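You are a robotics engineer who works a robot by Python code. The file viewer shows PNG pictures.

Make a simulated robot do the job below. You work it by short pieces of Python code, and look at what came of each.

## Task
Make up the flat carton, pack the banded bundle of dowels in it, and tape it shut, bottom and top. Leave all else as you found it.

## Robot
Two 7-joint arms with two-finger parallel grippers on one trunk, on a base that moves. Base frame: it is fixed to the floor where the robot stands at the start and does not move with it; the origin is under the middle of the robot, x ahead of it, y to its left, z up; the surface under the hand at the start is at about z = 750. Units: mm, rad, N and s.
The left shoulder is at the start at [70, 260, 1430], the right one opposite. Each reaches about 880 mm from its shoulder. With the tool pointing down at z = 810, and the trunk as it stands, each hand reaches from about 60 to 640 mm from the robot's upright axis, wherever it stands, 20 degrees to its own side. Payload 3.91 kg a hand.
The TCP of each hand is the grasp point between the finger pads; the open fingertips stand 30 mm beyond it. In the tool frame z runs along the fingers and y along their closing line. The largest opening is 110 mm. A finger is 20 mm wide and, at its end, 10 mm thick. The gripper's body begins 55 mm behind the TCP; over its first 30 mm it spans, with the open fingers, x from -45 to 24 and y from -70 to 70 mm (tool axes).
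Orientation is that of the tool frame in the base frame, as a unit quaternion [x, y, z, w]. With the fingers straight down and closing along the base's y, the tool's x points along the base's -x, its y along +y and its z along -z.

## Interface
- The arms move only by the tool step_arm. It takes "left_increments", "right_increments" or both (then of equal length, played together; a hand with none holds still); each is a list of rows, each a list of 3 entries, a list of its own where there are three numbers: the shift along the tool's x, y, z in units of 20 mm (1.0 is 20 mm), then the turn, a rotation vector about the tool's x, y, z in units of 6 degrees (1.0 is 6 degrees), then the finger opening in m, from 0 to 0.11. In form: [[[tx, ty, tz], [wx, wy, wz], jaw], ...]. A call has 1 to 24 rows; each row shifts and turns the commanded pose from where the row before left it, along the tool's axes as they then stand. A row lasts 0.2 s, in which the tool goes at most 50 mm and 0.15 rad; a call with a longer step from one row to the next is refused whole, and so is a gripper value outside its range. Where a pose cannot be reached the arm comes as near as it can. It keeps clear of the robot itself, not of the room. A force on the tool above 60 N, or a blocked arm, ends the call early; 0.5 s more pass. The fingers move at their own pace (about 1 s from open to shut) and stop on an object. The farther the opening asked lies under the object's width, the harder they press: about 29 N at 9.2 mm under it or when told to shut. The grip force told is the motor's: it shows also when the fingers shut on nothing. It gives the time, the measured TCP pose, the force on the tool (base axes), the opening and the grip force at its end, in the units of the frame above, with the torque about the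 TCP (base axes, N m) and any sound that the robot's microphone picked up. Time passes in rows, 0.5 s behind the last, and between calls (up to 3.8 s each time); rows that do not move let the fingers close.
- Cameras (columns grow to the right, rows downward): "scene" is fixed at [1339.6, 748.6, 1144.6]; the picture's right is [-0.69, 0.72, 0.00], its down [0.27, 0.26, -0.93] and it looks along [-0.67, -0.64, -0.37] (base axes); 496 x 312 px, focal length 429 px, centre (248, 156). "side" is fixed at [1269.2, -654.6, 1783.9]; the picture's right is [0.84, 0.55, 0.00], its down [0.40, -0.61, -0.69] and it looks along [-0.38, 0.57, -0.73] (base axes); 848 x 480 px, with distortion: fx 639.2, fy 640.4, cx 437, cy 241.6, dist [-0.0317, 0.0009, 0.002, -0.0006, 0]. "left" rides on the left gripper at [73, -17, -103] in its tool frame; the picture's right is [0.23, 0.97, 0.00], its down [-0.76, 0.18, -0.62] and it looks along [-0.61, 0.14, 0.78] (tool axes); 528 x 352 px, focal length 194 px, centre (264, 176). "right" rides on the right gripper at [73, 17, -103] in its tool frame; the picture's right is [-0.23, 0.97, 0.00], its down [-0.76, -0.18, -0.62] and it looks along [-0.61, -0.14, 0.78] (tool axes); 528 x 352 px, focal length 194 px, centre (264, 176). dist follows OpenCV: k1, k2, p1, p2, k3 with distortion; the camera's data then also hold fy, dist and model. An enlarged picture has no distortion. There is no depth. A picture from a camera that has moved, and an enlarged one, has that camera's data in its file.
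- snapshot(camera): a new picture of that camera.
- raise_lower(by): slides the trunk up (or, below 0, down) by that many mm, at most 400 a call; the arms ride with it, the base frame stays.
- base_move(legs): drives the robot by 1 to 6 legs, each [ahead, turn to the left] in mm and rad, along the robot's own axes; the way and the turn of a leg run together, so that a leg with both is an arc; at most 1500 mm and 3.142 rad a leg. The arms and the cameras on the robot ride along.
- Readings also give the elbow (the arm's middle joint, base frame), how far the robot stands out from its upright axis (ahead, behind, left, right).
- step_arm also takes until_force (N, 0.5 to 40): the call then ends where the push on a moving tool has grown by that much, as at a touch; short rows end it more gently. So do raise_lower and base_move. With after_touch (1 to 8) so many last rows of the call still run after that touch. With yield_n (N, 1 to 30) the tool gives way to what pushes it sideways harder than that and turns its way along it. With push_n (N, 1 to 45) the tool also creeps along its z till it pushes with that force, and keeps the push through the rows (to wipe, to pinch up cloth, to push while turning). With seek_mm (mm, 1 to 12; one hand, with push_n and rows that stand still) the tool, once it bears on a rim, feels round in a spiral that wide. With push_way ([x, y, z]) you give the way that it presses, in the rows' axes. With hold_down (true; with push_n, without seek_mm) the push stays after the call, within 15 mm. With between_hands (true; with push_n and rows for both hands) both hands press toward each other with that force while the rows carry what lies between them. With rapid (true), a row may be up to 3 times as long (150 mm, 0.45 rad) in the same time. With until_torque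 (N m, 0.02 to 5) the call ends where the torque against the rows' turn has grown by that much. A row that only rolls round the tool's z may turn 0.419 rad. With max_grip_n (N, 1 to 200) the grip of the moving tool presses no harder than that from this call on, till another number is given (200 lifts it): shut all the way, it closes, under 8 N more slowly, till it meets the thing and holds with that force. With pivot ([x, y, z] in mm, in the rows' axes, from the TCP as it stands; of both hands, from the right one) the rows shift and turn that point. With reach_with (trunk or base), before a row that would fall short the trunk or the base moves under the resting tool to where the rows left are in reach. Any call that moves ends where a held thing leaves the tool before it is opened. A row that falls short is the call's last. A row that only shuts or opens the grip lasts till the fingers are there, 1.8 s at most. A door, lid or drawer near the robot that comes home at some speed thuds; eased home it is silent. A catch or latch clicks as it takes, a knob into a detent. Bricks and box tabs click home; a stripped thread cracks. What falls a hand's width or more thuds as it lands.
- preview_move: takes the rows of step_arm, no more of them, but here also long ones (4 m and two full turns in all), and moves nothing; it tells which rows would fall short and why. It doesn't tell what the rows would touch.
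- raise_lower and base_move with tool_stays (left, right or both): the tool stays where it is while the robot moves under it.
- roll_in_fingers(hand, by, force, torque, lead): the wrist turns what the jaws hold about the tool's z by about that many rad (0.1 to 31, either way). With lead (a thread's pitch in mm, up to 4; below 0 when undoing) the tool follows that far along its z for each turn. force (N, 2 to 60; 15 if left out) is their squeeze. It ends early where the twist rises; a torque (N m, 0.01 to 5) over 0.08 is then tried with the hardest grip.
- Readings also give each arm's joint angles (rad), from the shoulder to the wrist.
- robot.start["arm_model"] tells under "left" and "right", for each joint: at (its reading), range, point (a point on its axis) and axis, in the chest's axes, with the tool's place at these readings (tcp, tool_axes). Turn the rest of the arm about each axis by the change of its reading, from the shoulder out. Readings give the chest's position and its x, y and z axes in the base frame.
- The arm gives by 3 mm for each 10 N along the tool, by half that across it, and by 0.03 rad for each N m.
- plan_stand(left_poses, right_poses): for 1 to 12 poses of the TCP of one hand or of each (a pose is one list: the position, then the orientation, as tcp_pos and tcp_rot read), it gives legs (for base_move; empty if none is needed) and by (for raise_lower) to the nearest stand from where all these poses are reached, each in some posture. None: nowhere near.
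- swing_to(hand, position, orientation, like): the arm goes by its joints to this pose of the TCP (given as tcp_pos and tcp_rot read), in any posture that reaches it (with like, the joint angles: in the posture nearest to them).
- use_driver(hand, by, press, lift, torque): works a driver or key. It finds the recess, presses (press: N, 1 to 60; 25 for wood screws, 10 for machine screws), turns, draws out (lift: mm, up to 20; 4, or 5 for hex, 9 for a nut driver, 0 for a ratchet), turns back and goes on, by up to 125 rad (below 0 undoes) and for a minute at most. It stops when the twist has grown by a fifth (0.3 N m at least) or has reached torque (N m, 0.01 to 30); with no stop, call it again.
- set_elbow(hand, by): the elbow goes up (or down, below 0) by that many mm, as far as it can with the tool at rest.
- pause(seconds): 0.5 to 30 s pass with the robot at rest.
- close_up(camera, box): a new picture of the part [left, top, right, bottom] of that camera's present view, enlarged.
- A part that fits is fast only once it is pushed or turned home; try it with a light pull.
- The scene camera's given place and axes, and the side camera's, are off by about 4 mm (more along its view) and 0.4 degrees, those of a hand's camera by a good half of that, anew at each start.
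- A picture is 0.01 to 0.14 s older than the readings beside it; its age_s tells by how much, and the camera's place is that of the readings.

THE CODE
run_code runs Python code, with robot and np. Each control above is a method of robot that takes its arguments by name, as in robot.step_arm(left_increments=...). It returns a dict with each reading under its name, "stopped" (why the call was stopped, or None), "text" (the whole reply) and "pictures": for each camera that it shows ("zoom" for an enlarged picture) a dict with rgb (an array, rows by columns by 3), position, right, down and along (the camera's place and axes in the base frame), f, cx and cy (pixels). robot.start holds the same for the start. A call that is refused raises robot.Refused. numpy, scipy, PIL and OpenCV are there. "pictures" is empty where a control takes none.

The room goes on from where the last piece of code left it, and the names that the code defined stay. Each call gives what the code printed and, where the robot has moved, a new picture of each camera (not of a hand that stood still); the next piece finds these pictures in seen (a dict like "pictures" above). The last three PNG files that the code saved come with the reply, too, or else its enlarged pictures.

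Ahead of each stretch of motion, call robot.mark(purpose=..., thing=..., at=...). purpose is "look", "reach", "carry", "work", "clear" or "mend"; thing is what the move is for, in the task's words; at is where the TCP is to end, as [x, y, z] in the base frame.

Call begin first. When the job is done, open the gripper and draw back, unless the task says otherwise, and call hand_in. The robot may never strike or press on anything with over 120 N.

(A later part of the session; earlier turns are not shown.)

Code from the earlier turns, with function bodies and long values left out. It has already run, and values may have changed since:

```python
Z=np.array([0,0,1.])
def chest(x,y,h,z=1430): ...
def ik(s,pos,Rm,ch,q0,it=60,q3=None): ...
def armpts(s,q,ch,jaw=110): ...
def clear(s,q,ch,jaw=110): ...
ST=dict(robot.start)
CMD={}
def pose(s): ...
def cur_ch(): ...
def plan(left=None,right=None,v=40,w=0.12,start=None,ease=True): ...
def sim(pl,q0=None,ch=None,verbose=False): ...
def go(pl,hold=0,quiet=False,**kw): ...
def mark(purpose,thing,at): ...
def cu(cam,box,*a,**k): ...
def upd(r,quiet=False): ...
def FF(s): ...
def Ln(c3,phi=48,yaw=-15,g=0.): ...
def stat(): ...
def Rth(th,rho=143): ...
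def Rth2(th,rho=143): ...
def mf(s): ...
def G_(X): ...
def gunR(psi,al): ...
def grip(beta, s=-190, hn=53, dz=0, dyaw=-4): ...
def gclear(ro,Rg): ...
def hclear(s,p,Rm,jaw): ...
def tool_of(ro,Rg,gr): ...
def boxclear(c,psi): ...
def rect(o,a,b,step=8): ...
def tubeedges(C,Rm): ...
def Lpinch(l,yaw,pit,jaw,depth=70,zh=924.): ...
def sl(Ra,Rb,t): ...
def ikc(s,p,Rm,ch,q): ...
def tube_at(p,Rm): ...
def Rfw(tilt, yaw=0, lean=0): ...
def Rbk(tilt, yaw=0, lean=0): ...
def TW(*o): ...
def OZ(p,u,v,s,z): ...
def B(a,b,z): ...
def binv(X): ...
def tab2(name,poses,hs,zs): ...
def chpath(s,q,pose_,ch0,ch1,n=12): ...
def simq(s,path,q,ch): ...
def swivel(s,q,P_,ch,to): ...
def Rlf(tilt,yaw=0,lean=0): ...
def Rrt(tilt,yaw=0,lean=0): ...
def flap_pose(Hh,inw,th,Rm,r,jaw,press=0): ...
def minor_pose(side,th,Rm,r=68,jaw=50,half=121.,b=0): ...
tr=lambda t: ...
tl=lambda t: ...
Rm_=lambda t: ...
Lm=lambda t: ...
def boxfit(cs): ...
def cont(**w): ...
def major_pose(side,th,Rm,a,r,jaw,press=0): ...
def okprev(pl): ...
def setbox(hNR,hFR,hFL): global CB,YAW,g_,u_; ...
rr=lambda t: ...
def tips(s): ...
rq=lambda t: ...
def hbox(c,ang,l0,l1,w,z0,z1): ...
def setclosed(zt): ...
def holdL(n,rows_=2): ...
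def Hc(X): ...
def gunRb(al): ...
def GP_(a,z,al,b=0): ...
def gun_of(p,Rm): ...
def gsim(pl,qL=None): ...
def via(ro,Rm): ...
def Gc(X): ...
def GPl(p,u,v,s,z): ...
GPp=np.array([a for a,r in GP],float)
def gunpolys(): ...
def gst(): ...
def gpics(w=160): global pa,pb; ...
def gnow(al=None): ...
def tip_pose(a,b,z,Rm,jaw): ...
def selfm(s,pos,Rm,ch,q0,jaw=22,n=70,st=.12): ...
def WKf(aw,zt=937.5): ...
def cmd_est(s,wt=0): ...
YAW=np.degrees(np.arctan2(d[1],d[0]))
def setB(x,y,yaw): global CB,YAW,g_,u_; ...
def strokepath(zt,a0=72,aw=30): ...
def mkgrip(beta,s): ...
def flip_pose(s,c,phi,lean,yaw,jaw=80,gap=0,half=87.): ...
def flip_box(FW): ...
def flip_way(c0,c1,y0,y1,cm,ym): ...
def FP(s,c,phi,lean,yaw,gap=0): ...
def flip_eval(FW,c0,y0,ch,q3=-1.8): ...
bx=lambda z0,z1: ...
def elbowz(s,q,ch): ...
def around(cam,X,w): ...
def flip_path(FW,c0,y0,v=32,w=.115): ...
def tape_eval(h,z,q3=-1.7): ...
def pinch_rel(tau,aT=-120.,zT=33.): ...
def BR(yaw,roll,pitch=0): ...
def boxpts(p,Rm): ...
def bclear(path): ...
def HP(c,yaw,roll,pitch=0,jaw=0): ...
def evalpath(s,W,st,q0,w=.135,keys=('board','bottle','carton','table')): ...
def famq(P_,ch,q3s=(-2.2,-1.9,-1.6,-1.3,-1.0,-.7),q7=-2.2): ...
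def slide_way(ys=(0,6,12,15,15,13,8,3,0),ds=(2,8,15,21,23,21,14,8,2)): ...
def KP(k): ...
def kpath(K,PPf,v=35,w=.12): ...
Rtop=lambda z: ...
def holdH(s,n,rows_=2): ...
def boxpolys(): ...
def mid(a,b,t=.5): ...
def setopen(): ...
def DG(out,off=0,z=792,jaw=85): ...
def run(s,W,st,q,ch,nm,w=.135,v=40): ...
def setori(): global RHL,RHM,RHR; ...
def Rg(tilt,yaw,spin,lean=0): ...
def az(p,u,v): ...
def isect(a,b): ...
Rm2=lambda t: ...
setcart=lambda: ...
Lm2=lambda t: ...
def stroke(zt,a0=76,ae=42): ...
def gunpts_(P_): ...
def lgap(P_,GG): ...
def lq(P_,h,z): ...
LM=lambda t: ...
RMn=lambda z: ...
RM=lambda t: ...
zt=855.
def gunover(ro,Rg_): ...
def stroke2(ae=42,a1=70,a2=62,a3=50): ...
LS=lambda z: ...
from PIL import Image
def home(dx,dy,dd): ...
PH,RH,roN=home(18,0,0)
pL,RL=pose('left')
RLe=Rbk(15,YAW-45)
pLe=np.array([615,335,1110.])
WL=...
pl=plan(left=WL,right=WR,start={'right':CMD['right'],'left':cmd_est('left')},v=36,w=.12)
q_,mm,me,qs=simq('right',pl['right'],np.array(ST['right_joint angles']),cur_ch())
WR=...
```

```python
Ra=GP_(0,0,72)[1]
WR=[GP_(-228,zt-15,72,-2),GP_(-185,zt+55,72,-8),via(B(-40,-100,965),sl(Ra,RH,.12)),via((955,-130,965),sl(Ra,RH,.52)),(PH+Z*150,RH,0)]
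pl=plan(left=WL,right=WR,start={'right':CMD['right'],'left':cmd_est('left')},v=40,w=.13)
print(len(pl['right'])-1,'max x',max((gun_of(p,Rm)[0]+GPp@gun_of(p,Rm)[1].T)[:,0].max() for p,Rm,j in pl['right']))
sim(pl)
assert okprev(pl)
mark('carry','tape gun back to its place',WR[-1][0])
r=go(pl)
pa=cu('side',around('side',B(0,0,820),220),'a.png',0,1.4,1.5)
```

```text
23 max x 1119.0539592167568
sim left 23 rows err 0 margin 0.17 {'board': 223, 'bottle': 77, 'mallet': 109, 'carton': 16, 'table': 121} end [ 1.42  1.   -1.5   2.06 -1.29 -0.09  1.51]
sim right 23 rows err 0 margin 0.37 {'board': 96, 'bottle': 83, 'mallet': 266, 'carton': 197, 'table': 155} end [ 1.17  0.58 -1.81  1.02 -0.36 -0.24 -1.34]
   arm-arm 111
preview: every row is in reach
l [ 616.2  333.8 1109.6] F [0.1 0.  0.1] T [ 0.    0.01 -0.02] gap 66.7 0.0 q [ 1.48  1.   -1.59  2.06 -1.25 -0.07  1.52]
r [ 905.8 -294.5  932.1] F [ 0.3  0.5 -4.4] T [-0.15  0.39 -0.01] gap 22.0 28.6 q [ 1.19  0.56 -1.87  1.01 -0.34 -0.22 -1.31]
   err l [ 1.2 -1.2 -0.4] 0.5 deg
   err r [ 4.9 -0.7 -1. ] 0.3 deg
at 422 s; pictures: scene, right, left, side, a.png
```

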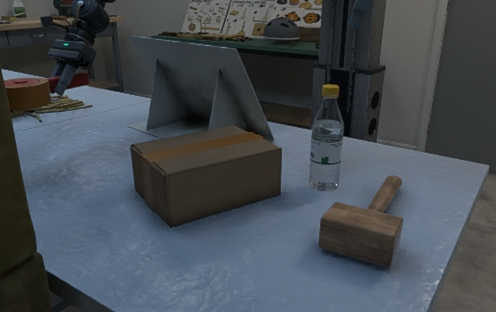

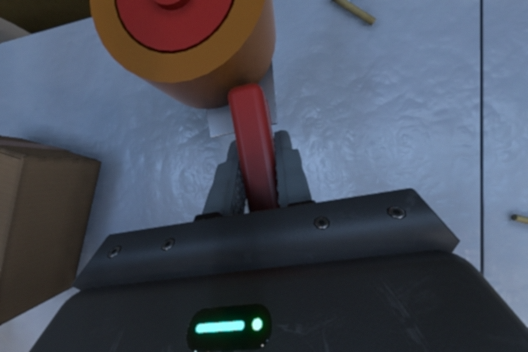

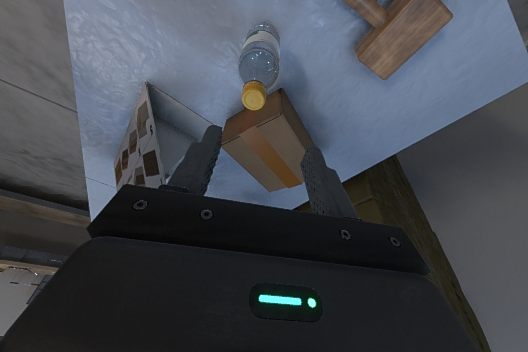

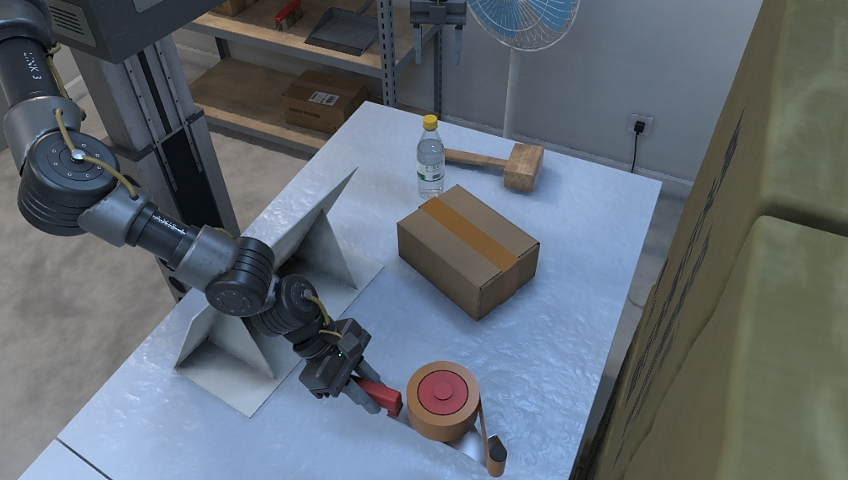

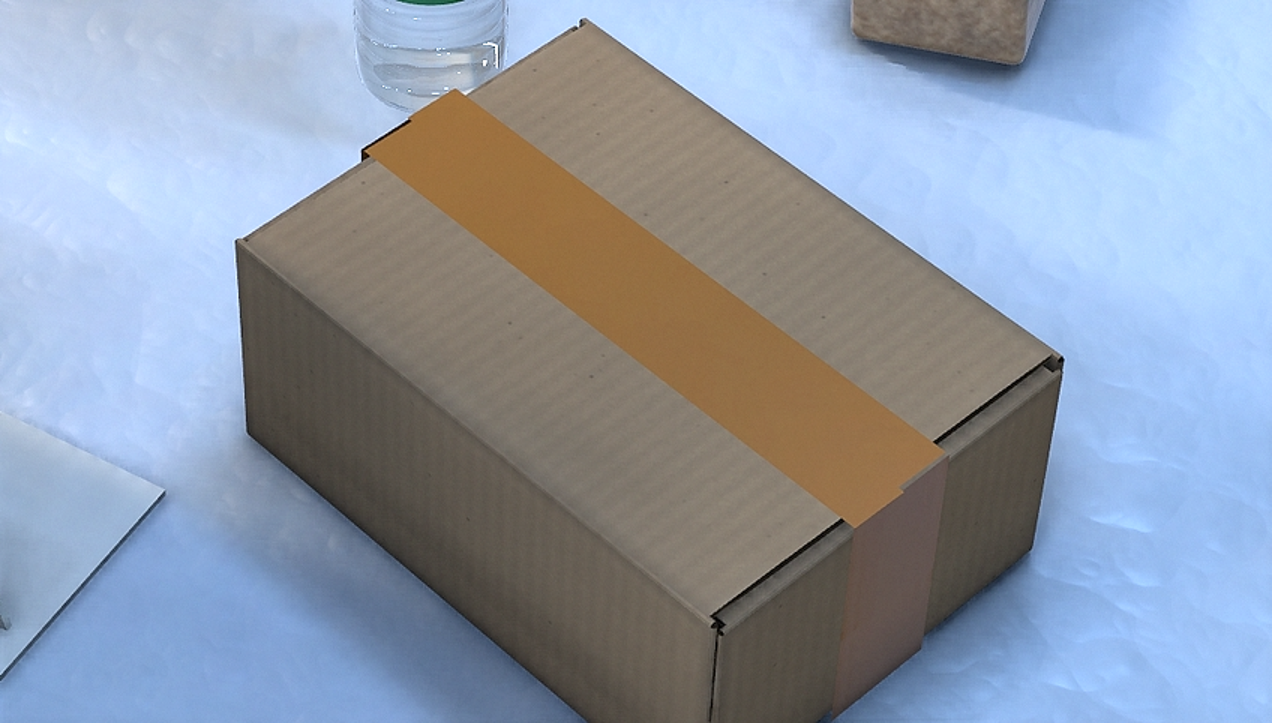

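```python
r=robot.close_up(camera='left',box=[205,70,325,150]); z=r['pictures']['zoom']['rgb']
Image.fromarray(np.clip(z[::-1,::-1]*2.0,0,255).astype('uint8')).resize((1056,704)).save('a.png')
q=np.array(ST['right_joint angles']); c=ST['chest position']; print(c)
for h in (22,25,28):
    q1,e=chpath('right',q,pose('right'),(c[0],c[1],3.2,c[2]),(c[0],c[1],h,c[2]))
    print(h,q1.round(2),clear('right',q1,chest(c[0],c[1],h,c[2]),22))
    run('right',[(PH,RH,0)],(*pose('right'),0),q1,chest(c[0],c[1],h,c[2]),'down')
    qL=np.array(ST['left_joint angles']); P=np.array([a for a,_ in armpts('left',qL,chest(c[0],c[1],h,c[2]),66)]); print('   left max y',P[:,1].max().round(),clear('left',qL,chest(c[0],c[1],h,c[2]),66))
```

```text
[169.0, -2.2, 1406.6]
22 [ 1.1   1.07 -1.89  1.38 -0.19 -0.37 -1.23] {'board': 114, 'bottle': 552, 'mallet': 671, 'carton': 300, 'table': 154}
  down     5 e0 m0.65 st0.20 {'boa': 29, 'bot': 540, 'car': 270, 'mal': 646, 'tab': 5} [ 0.79  0.73 -1.9   0.74  0.06 -0.11 -1.18]
   left max y 636.0 {'board': 416, 'bottle': 220, 'mallet': 301, 'carton': 380, 'table': 329}
25 [ 1.08  1.15 -1.89  1.41 -0.16 -0.38 -1.22] {'board': 114, 'bottle': 552, 'mallet': 671, 'carton': 300, 'table': 154}
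  down     5 e0 m0.64 st0.19 {'boa': 34, 'bot': 540, 'car': 270, 'mal': 646, 'tab': 5} [ 0.77  0.79 -1.92  0.8   0.1  -0.15 -1.14]
   left max y 637.0 {'board': 438, 'bottle': 243, 'mallet': 311, 'carton': 402, 'table': 329}
28 [ 1.05  1.21 -1.9   1.45 -0.12 -0.38 -1.2 ] {'board': 114, 'bottle': 552, 'mallet': 671, 'carton': 300, 'table': 154}
  down     5 e0 m0.63 st0.18 {'boa': 39, 'bot': 540, 'car': 270, 'mal': 646, 'tab': 5} [ 0.74  0.86 -1.93  0.85  0.14 -0.17 -1.1 ]
   left max y 637.0 {'board': 460, 'bottle': 267, 'mallet': 324, 'carton': 425, 'table': 329}
at 422 s; pictures: a.png
```

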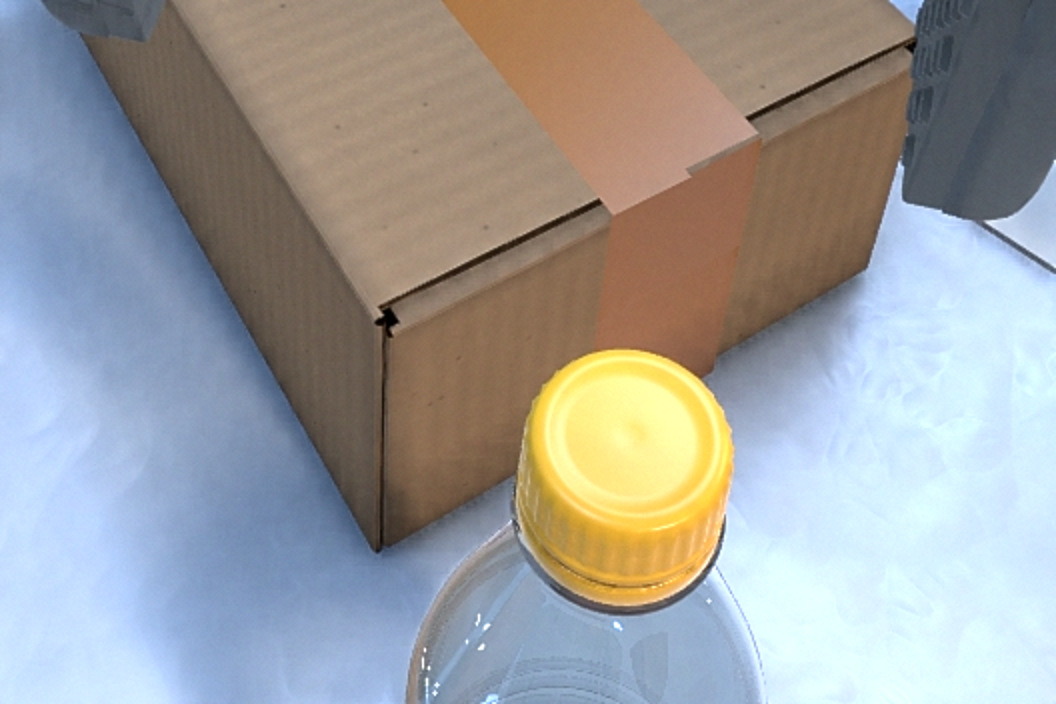

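```python
print(ST['stands out'],ST['left_elbow'])
qL=np.array(ST['left_joint angles'])
for h in (3.2,10,18,26):
    q1,e=chpath('left',qL,pose('left'),(c[0],c[1],3.2,c[2]),(c[0],c[1],h,c[2]))
    A_=armpts('left',q1,chest(c[0],c[1],h,c[2]),66)
    print(h,q1.round(2),round(e,1),'max y',round(max(a[1]+r_ for a,r_ in A_)),clear('left',q1,chest(c[0],c[1],h,c[2]),66))
```

```text
[748.0, 284.0, 630.0, 513.0] [439.4, 574.8, 1384.9]
3.2 [ 1.48  1.   -1.59  2.05 -1.25 -0.07  1.52] 0.0 max y 635 {'board': 269, 'bottle': 114, 'mallet': 292, 'carton': 253, 'table': 328}
10 [ 1.49  0.81 -1.6   1.93 -1.26 -0.05  1.46] 0.1 max y 627 {'board': 269, 'bottle': 114, 'mallet': 292, 'carton': 253, 'table': 328}
18 [ 1.51  0.6  -1.61  1.77 -1.26 -0.01  1.38] 0.0 max y 612 {'board': 269, 'bottle': 114, 'mallet': 292, 'carton': 253, 'table': 328}
26 [ 1.52  0.39 -1.62  1.59 -1.26  0.03  1.28] 0.0 max y 591 {'board': 269, 'bottle': 114, 'mallet': 292, 'carton': 253, 'table': 328}
at 422 s; pictures: none, as the robot has not moved
```

```python
mark('carry','tape gun back to its place',pose('right')[0])
r=robot.base_move(legs=[[0,float(np.radians(23))]],tool_stays='both'); upd(r)
print(ST['robot x, y, heading'],ST['chest position'])
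q=np.array(ST['right_joint angles'])
run('right',[(PH,RH,0)],(*pose('right'),0),q,cur_ch(),'down')
print(gun_of(*pose('right')), roN)
```

```text
l [ 611.8  340.2 1110.1] F [ 0.2  0.1 -0.4] T [-0.01 -0.03  0.02] gap 66.7 0.1 q [ 1.52  0.4  -1.62  1.6  -1.25  0.03  1.28]
r [ 909.9 -286.1  931.2] F [ 0.5  0.9 -3.8] T [-0.17  0.36 -0.04] gap 22.0 29.1 q [ 1.06  1.18 -1.89  1.43 -0.14 -0.38 -1.21]
[168.3, -2.3, 0.472] [169.1, -2.5, 1406.5]
  down     5 e0 m0.64 st0.18 {'boa': 37, 'bot': 539, 'car': 270, 'mal': 646, 'tab': 5} [ 0.75  0.83 -1.92  0.83  0.12 -0.16 -1.12]
(array([1127.942, -273.247,  928.751]), array([[ 0.978, -0.211, -0.004],
       [ 0.211,  0.978, -0.002],
       [ 0.004,  0.001,  1.   ]])) [1119.054 -283.439  779.7  ]
at 427 s; pictures: scene, right, left, side
```

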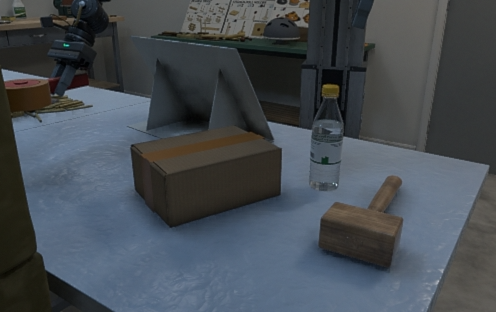

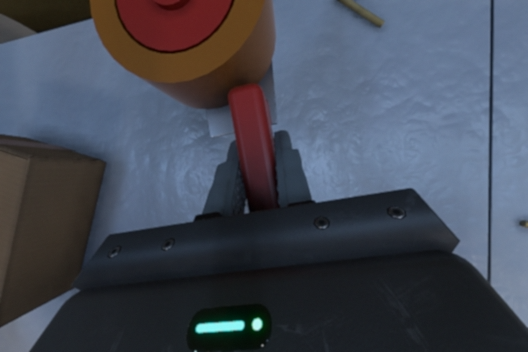

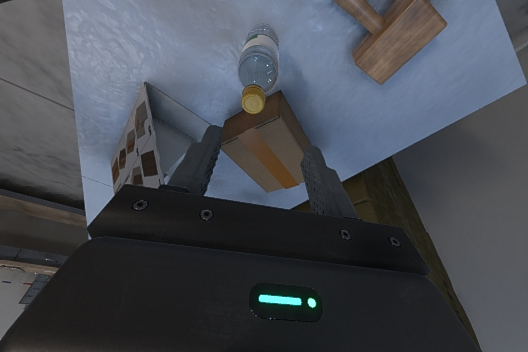

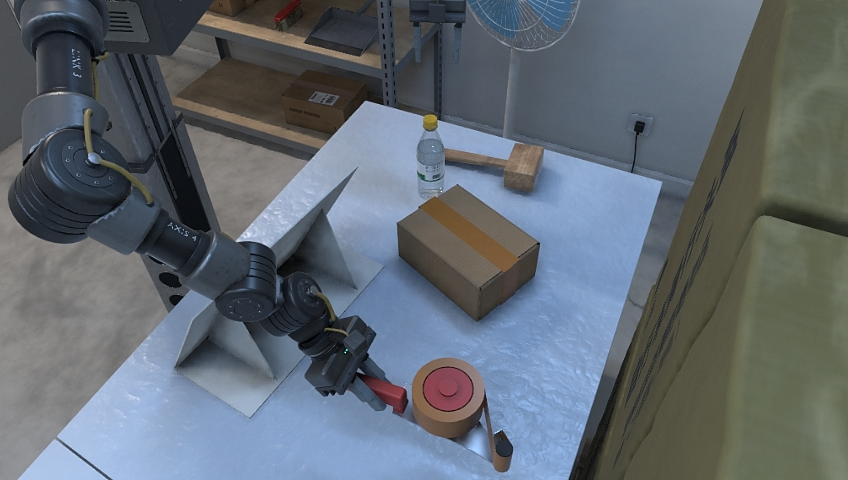

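```python
PH,RH,roN=home(14,0,0)
pl=plan(right=[(PH+Z*12,RH,0)],v=30); sim(pl); assert okprev(pl)
mark('carry','tape gun back to its place',PH)
r=go(pl)
if not r['stopped']:
    p,Rm=pose('right')
    pl=plan(right=[(np.array([p[0],p[1],PH[2]-4]),Rm,0)],v=2.5,ease=False)
    r=go(pl,until_force=3.5)
print(gun_of(*pose('right')),FF('right'),clear('right',np.array(ST['right_joint angles']),cur_ch(),22))
pa=cu('side',around('side',np.array([990,-290,780]),260),'a.png',0,1.4,1.5); pb=cu('scene',around('scene',np.array([960,-290,790]),130),'b.png',0,1.9,2.5)
```

```text
sim right 6 rows err 0 margin 0.64 {'board': 42, 'bottle': 538, 'mallet': 647, 'carton': 271, 'table': 17} end [ 0.77  0.88 -1.93  0.93  0.11 -0.21 -1.14]
   arm-arm 520
preview: every row is in reach
l [ 611.8  340.4 1110.1] F [-0.6 -0.7 -0.1] T [ 0.03 -0.03  0.  ] gap 66.7 0.0 q [ 1.52  0.4  -1.62  1.6  -1.25  0.03  1.28]
r [ 893.7 -296.4  798.7] F [-0.7  0.1 -4.2] T [-0.16  0.36  0.  ] gap 22.0 28.5 q [ 0.76  0.91 -1.9   0.97  0.11 -0.23 -1.17]
   err r [-3.2 -2.6  3.6] 0.3 deg
l [ 612.   340.3 1110. ] F [ 0.7 -0.1  0.2] T [ 0.01 -0.05 -0.04] gap 66.7 0.2 q [ 1.52  0.4  -1.62  1.6  -1.25  0.03  1.28]
r [ 893.8 -294.1  782.2] F [-0.4 -0.4 -3.9] T [-0.14  0.32  0.01] gap 22.0 28.7 q [ 0.73  0.86 -1.89  0.87  0.13 -0.18 -1.16]
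  | stopped in row 8 (right hand): the force on the tool changed by as much as was asked; the commanded pose now lies on the row's line, as far along as the tool got
STOPPED stopped in row 8 (right hand): the force on the tool changed by as much as was asked; the commanded pose now lies on the row's line, as far along as the tool got
(array([1111.921, -282.751,  779.358]), array([[ 0.979, -0.204, -0.003],
       [ 0.204,  0.979,  0.   ],
       [ 0.002, -0.001,  1.   ]])) [-0.5 -0.2 -3.9] {'board': 32, 'bottle': 538, 'mallet': 646, 'carton': 273, 'table': 4}
at 431 s; pictures: scene, right, side, a.png, b.png
```

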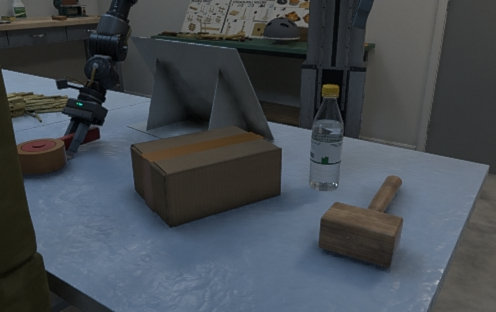

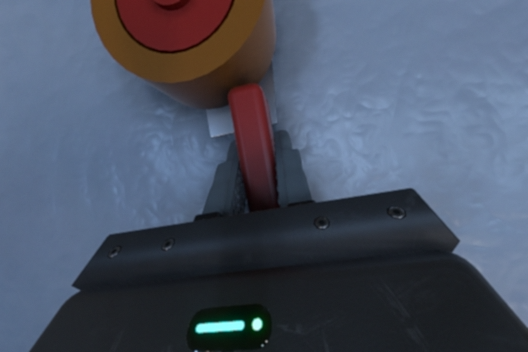

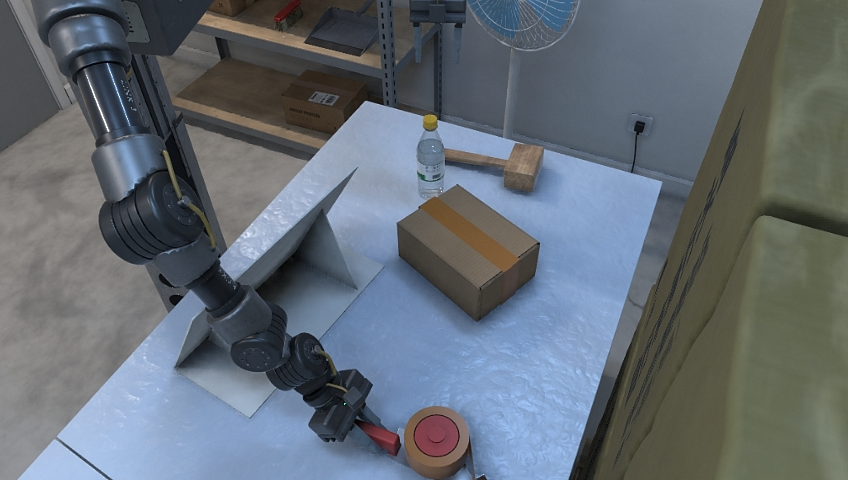

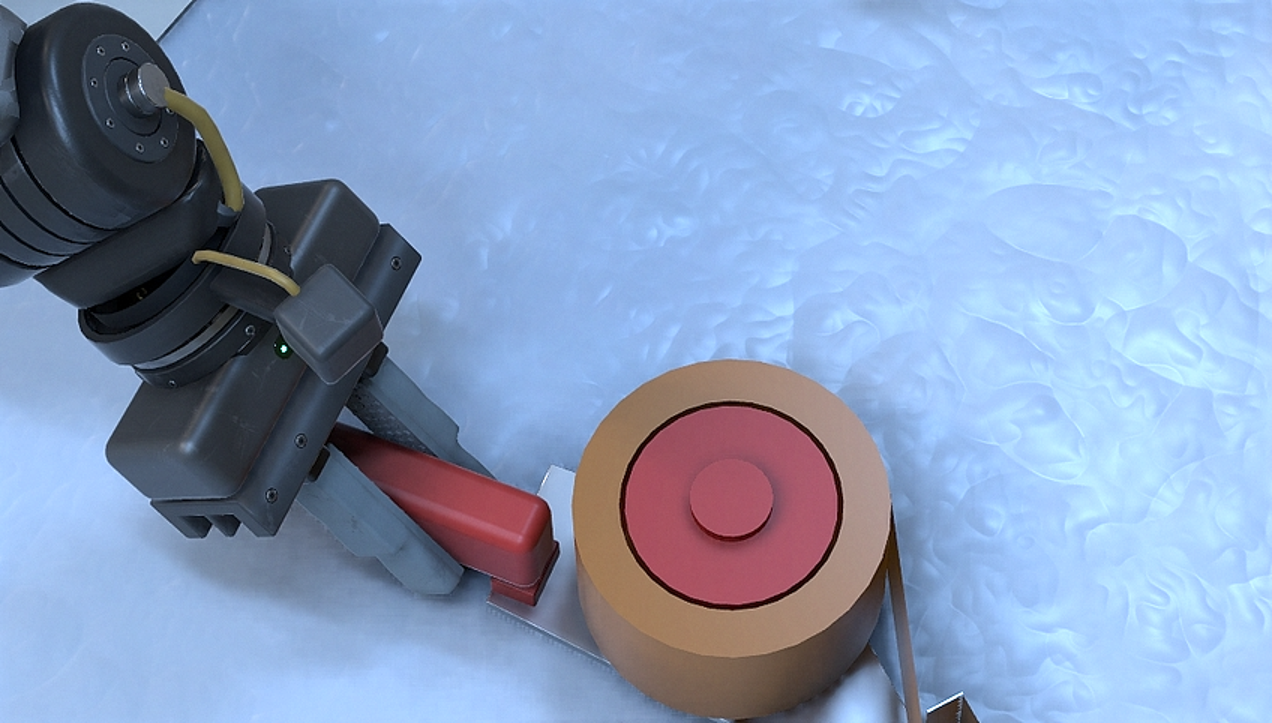

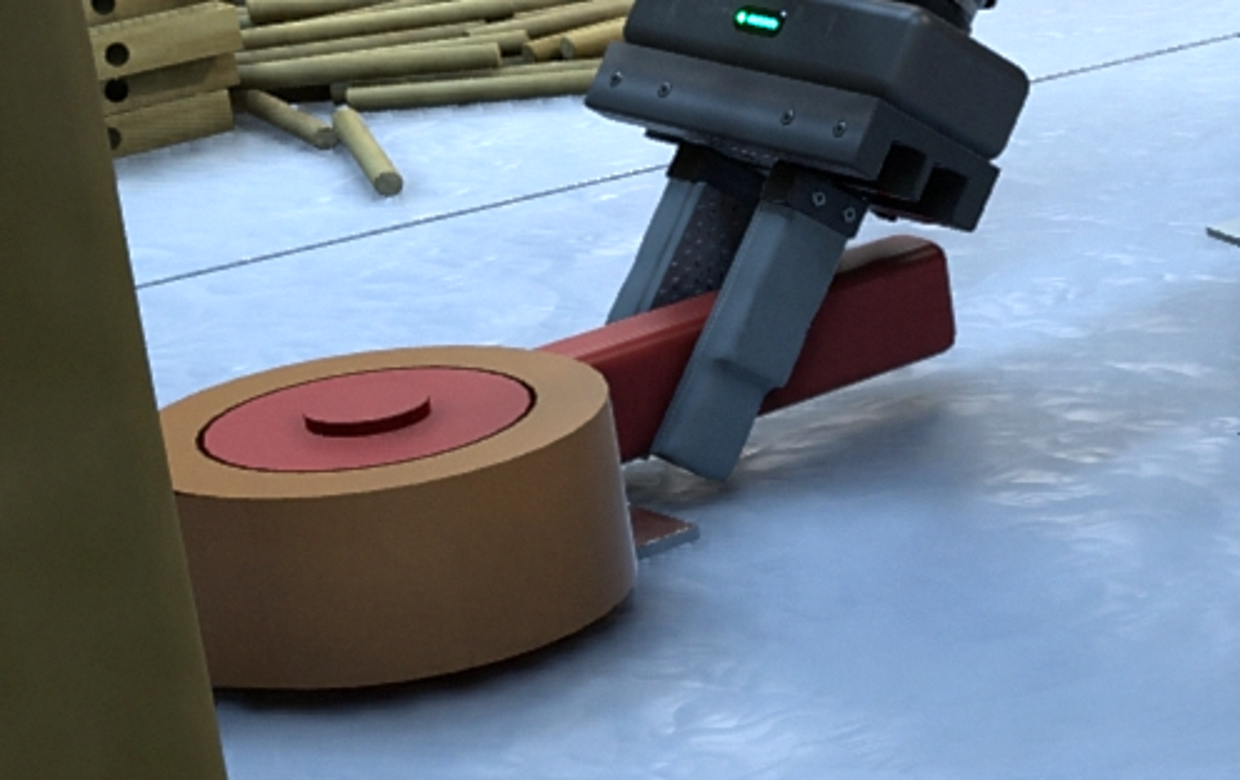

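```python
p,Rm=pose('right')
W=[(p+Z*70,Rm,60),(p+[-25,-3,180],Rm,75),(p+[-110,-10,310],Rm,90)]
pl=plan(right=W,start={'right':(p,Rm,55)},v=38)
pl['right']=[(p,Rm,55)]*3+pl['right']
sim(pl); assert okprev(pl)
mark('clear','tape gun',W[-1][0])
r=go(pl)
s0=robot.start['pictures']
a=robot.snapshot(camera='side')['pictures']['side']['rgb']; b=robot.snapshot(camera='scene')['pictures']['scene']['rgb']
Image.fromarray(np.vstack([s0['side']['rgb'],a])).save('a.png')
Image.fromarray(np.clip(np.vstack([s0['scene']['rgb'],b])*1.6,0,255).astype('uint8')).resize((992,1248)).save('b.png')
```

```text
sim right 13 rows err 0 margin 0.35 {'board': 32, 'bottle': 538, 'mallet': 646, 'carton': 273, 'table': 4} end [ 1.27  1.64 -1.73  2.17 -0.57 -0.63 -1.09]
   arm-arm 518
preview: every row is in reach
l [ 610.2  339.  1109.4] F [-0.2  0.7 -0.5] T [ 0.    0.01 -0.03] gap 66.7 0.0 q [ 1.52  0.4  -1.62  1.6  -1.25  0.03  1.28]
r [ 782.2 -300.8 1091.6] F [ 0.7  0.4 -0.9] T [0.01 0.03 0.  ] gap 89.5 0.1 q [ 1.16  1.63 -1.64  2.17 -0.56 -0.64 -1.08]
   err r [-1.6  3.3 -0.6] 0.5 deg
at 435 s; pictures: scene, right, side, a.png, b.png
```

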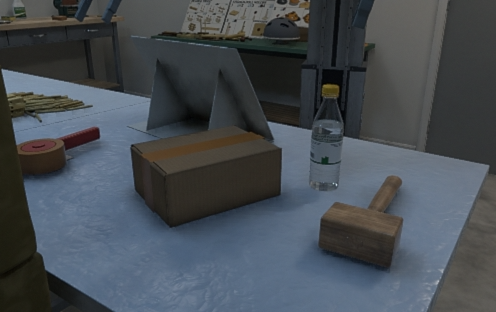

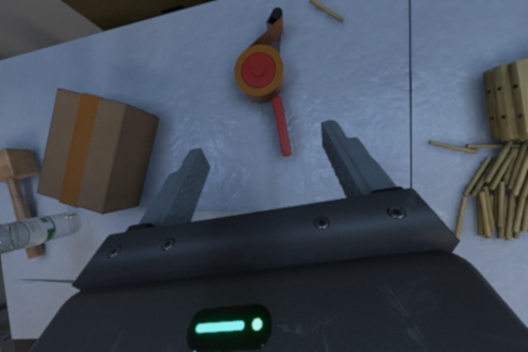

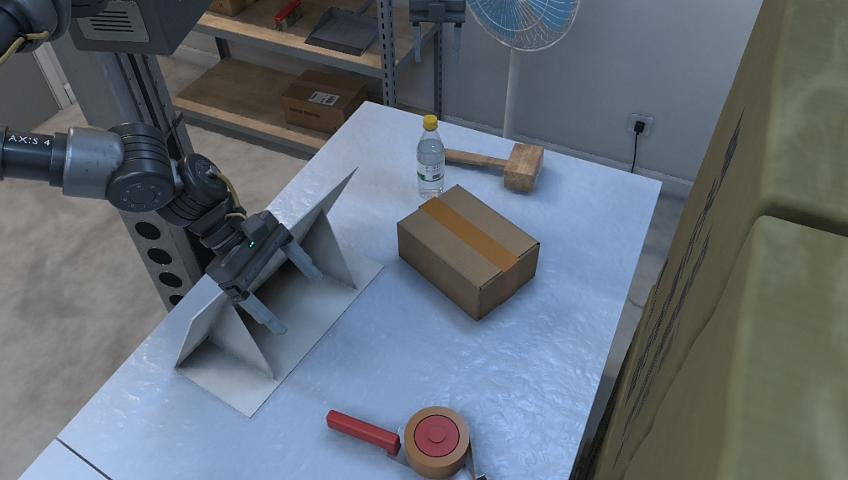

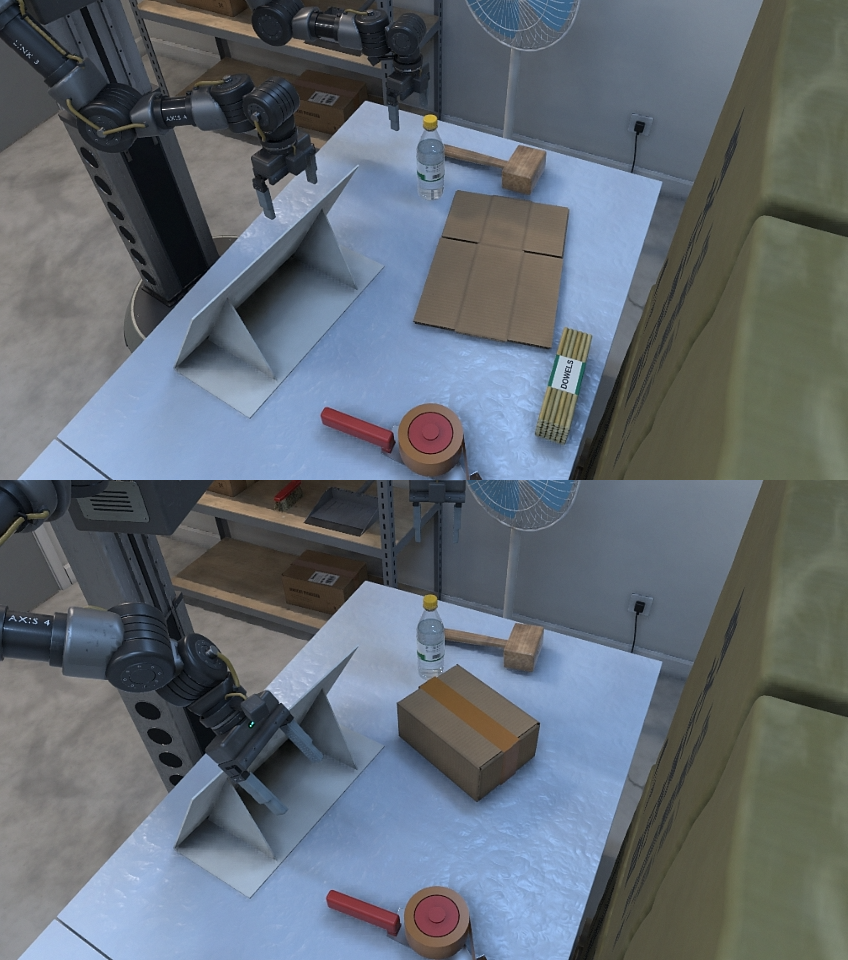

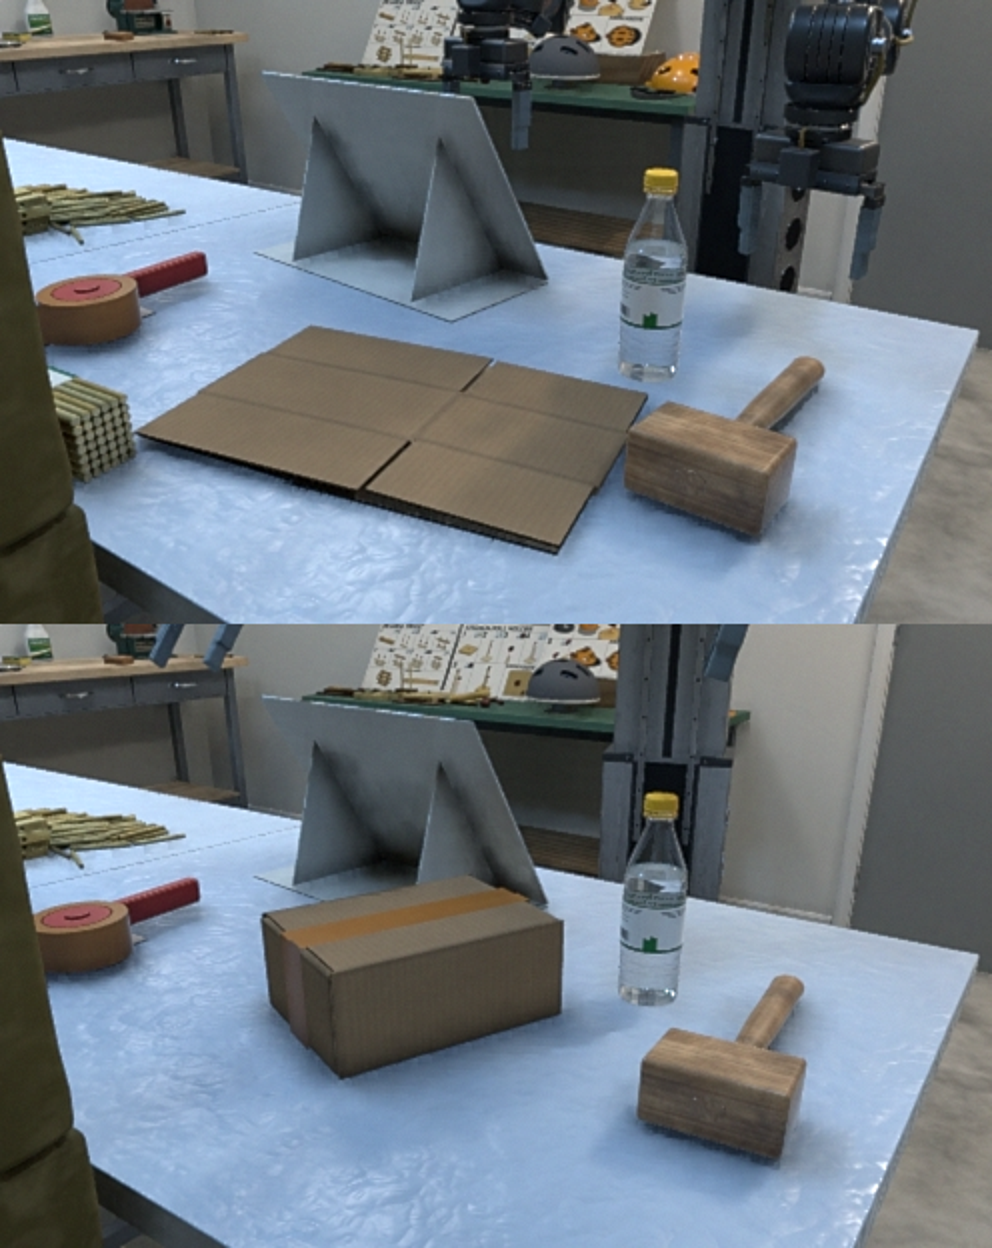

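Request:
hand_in()

```text
Handed in.
```

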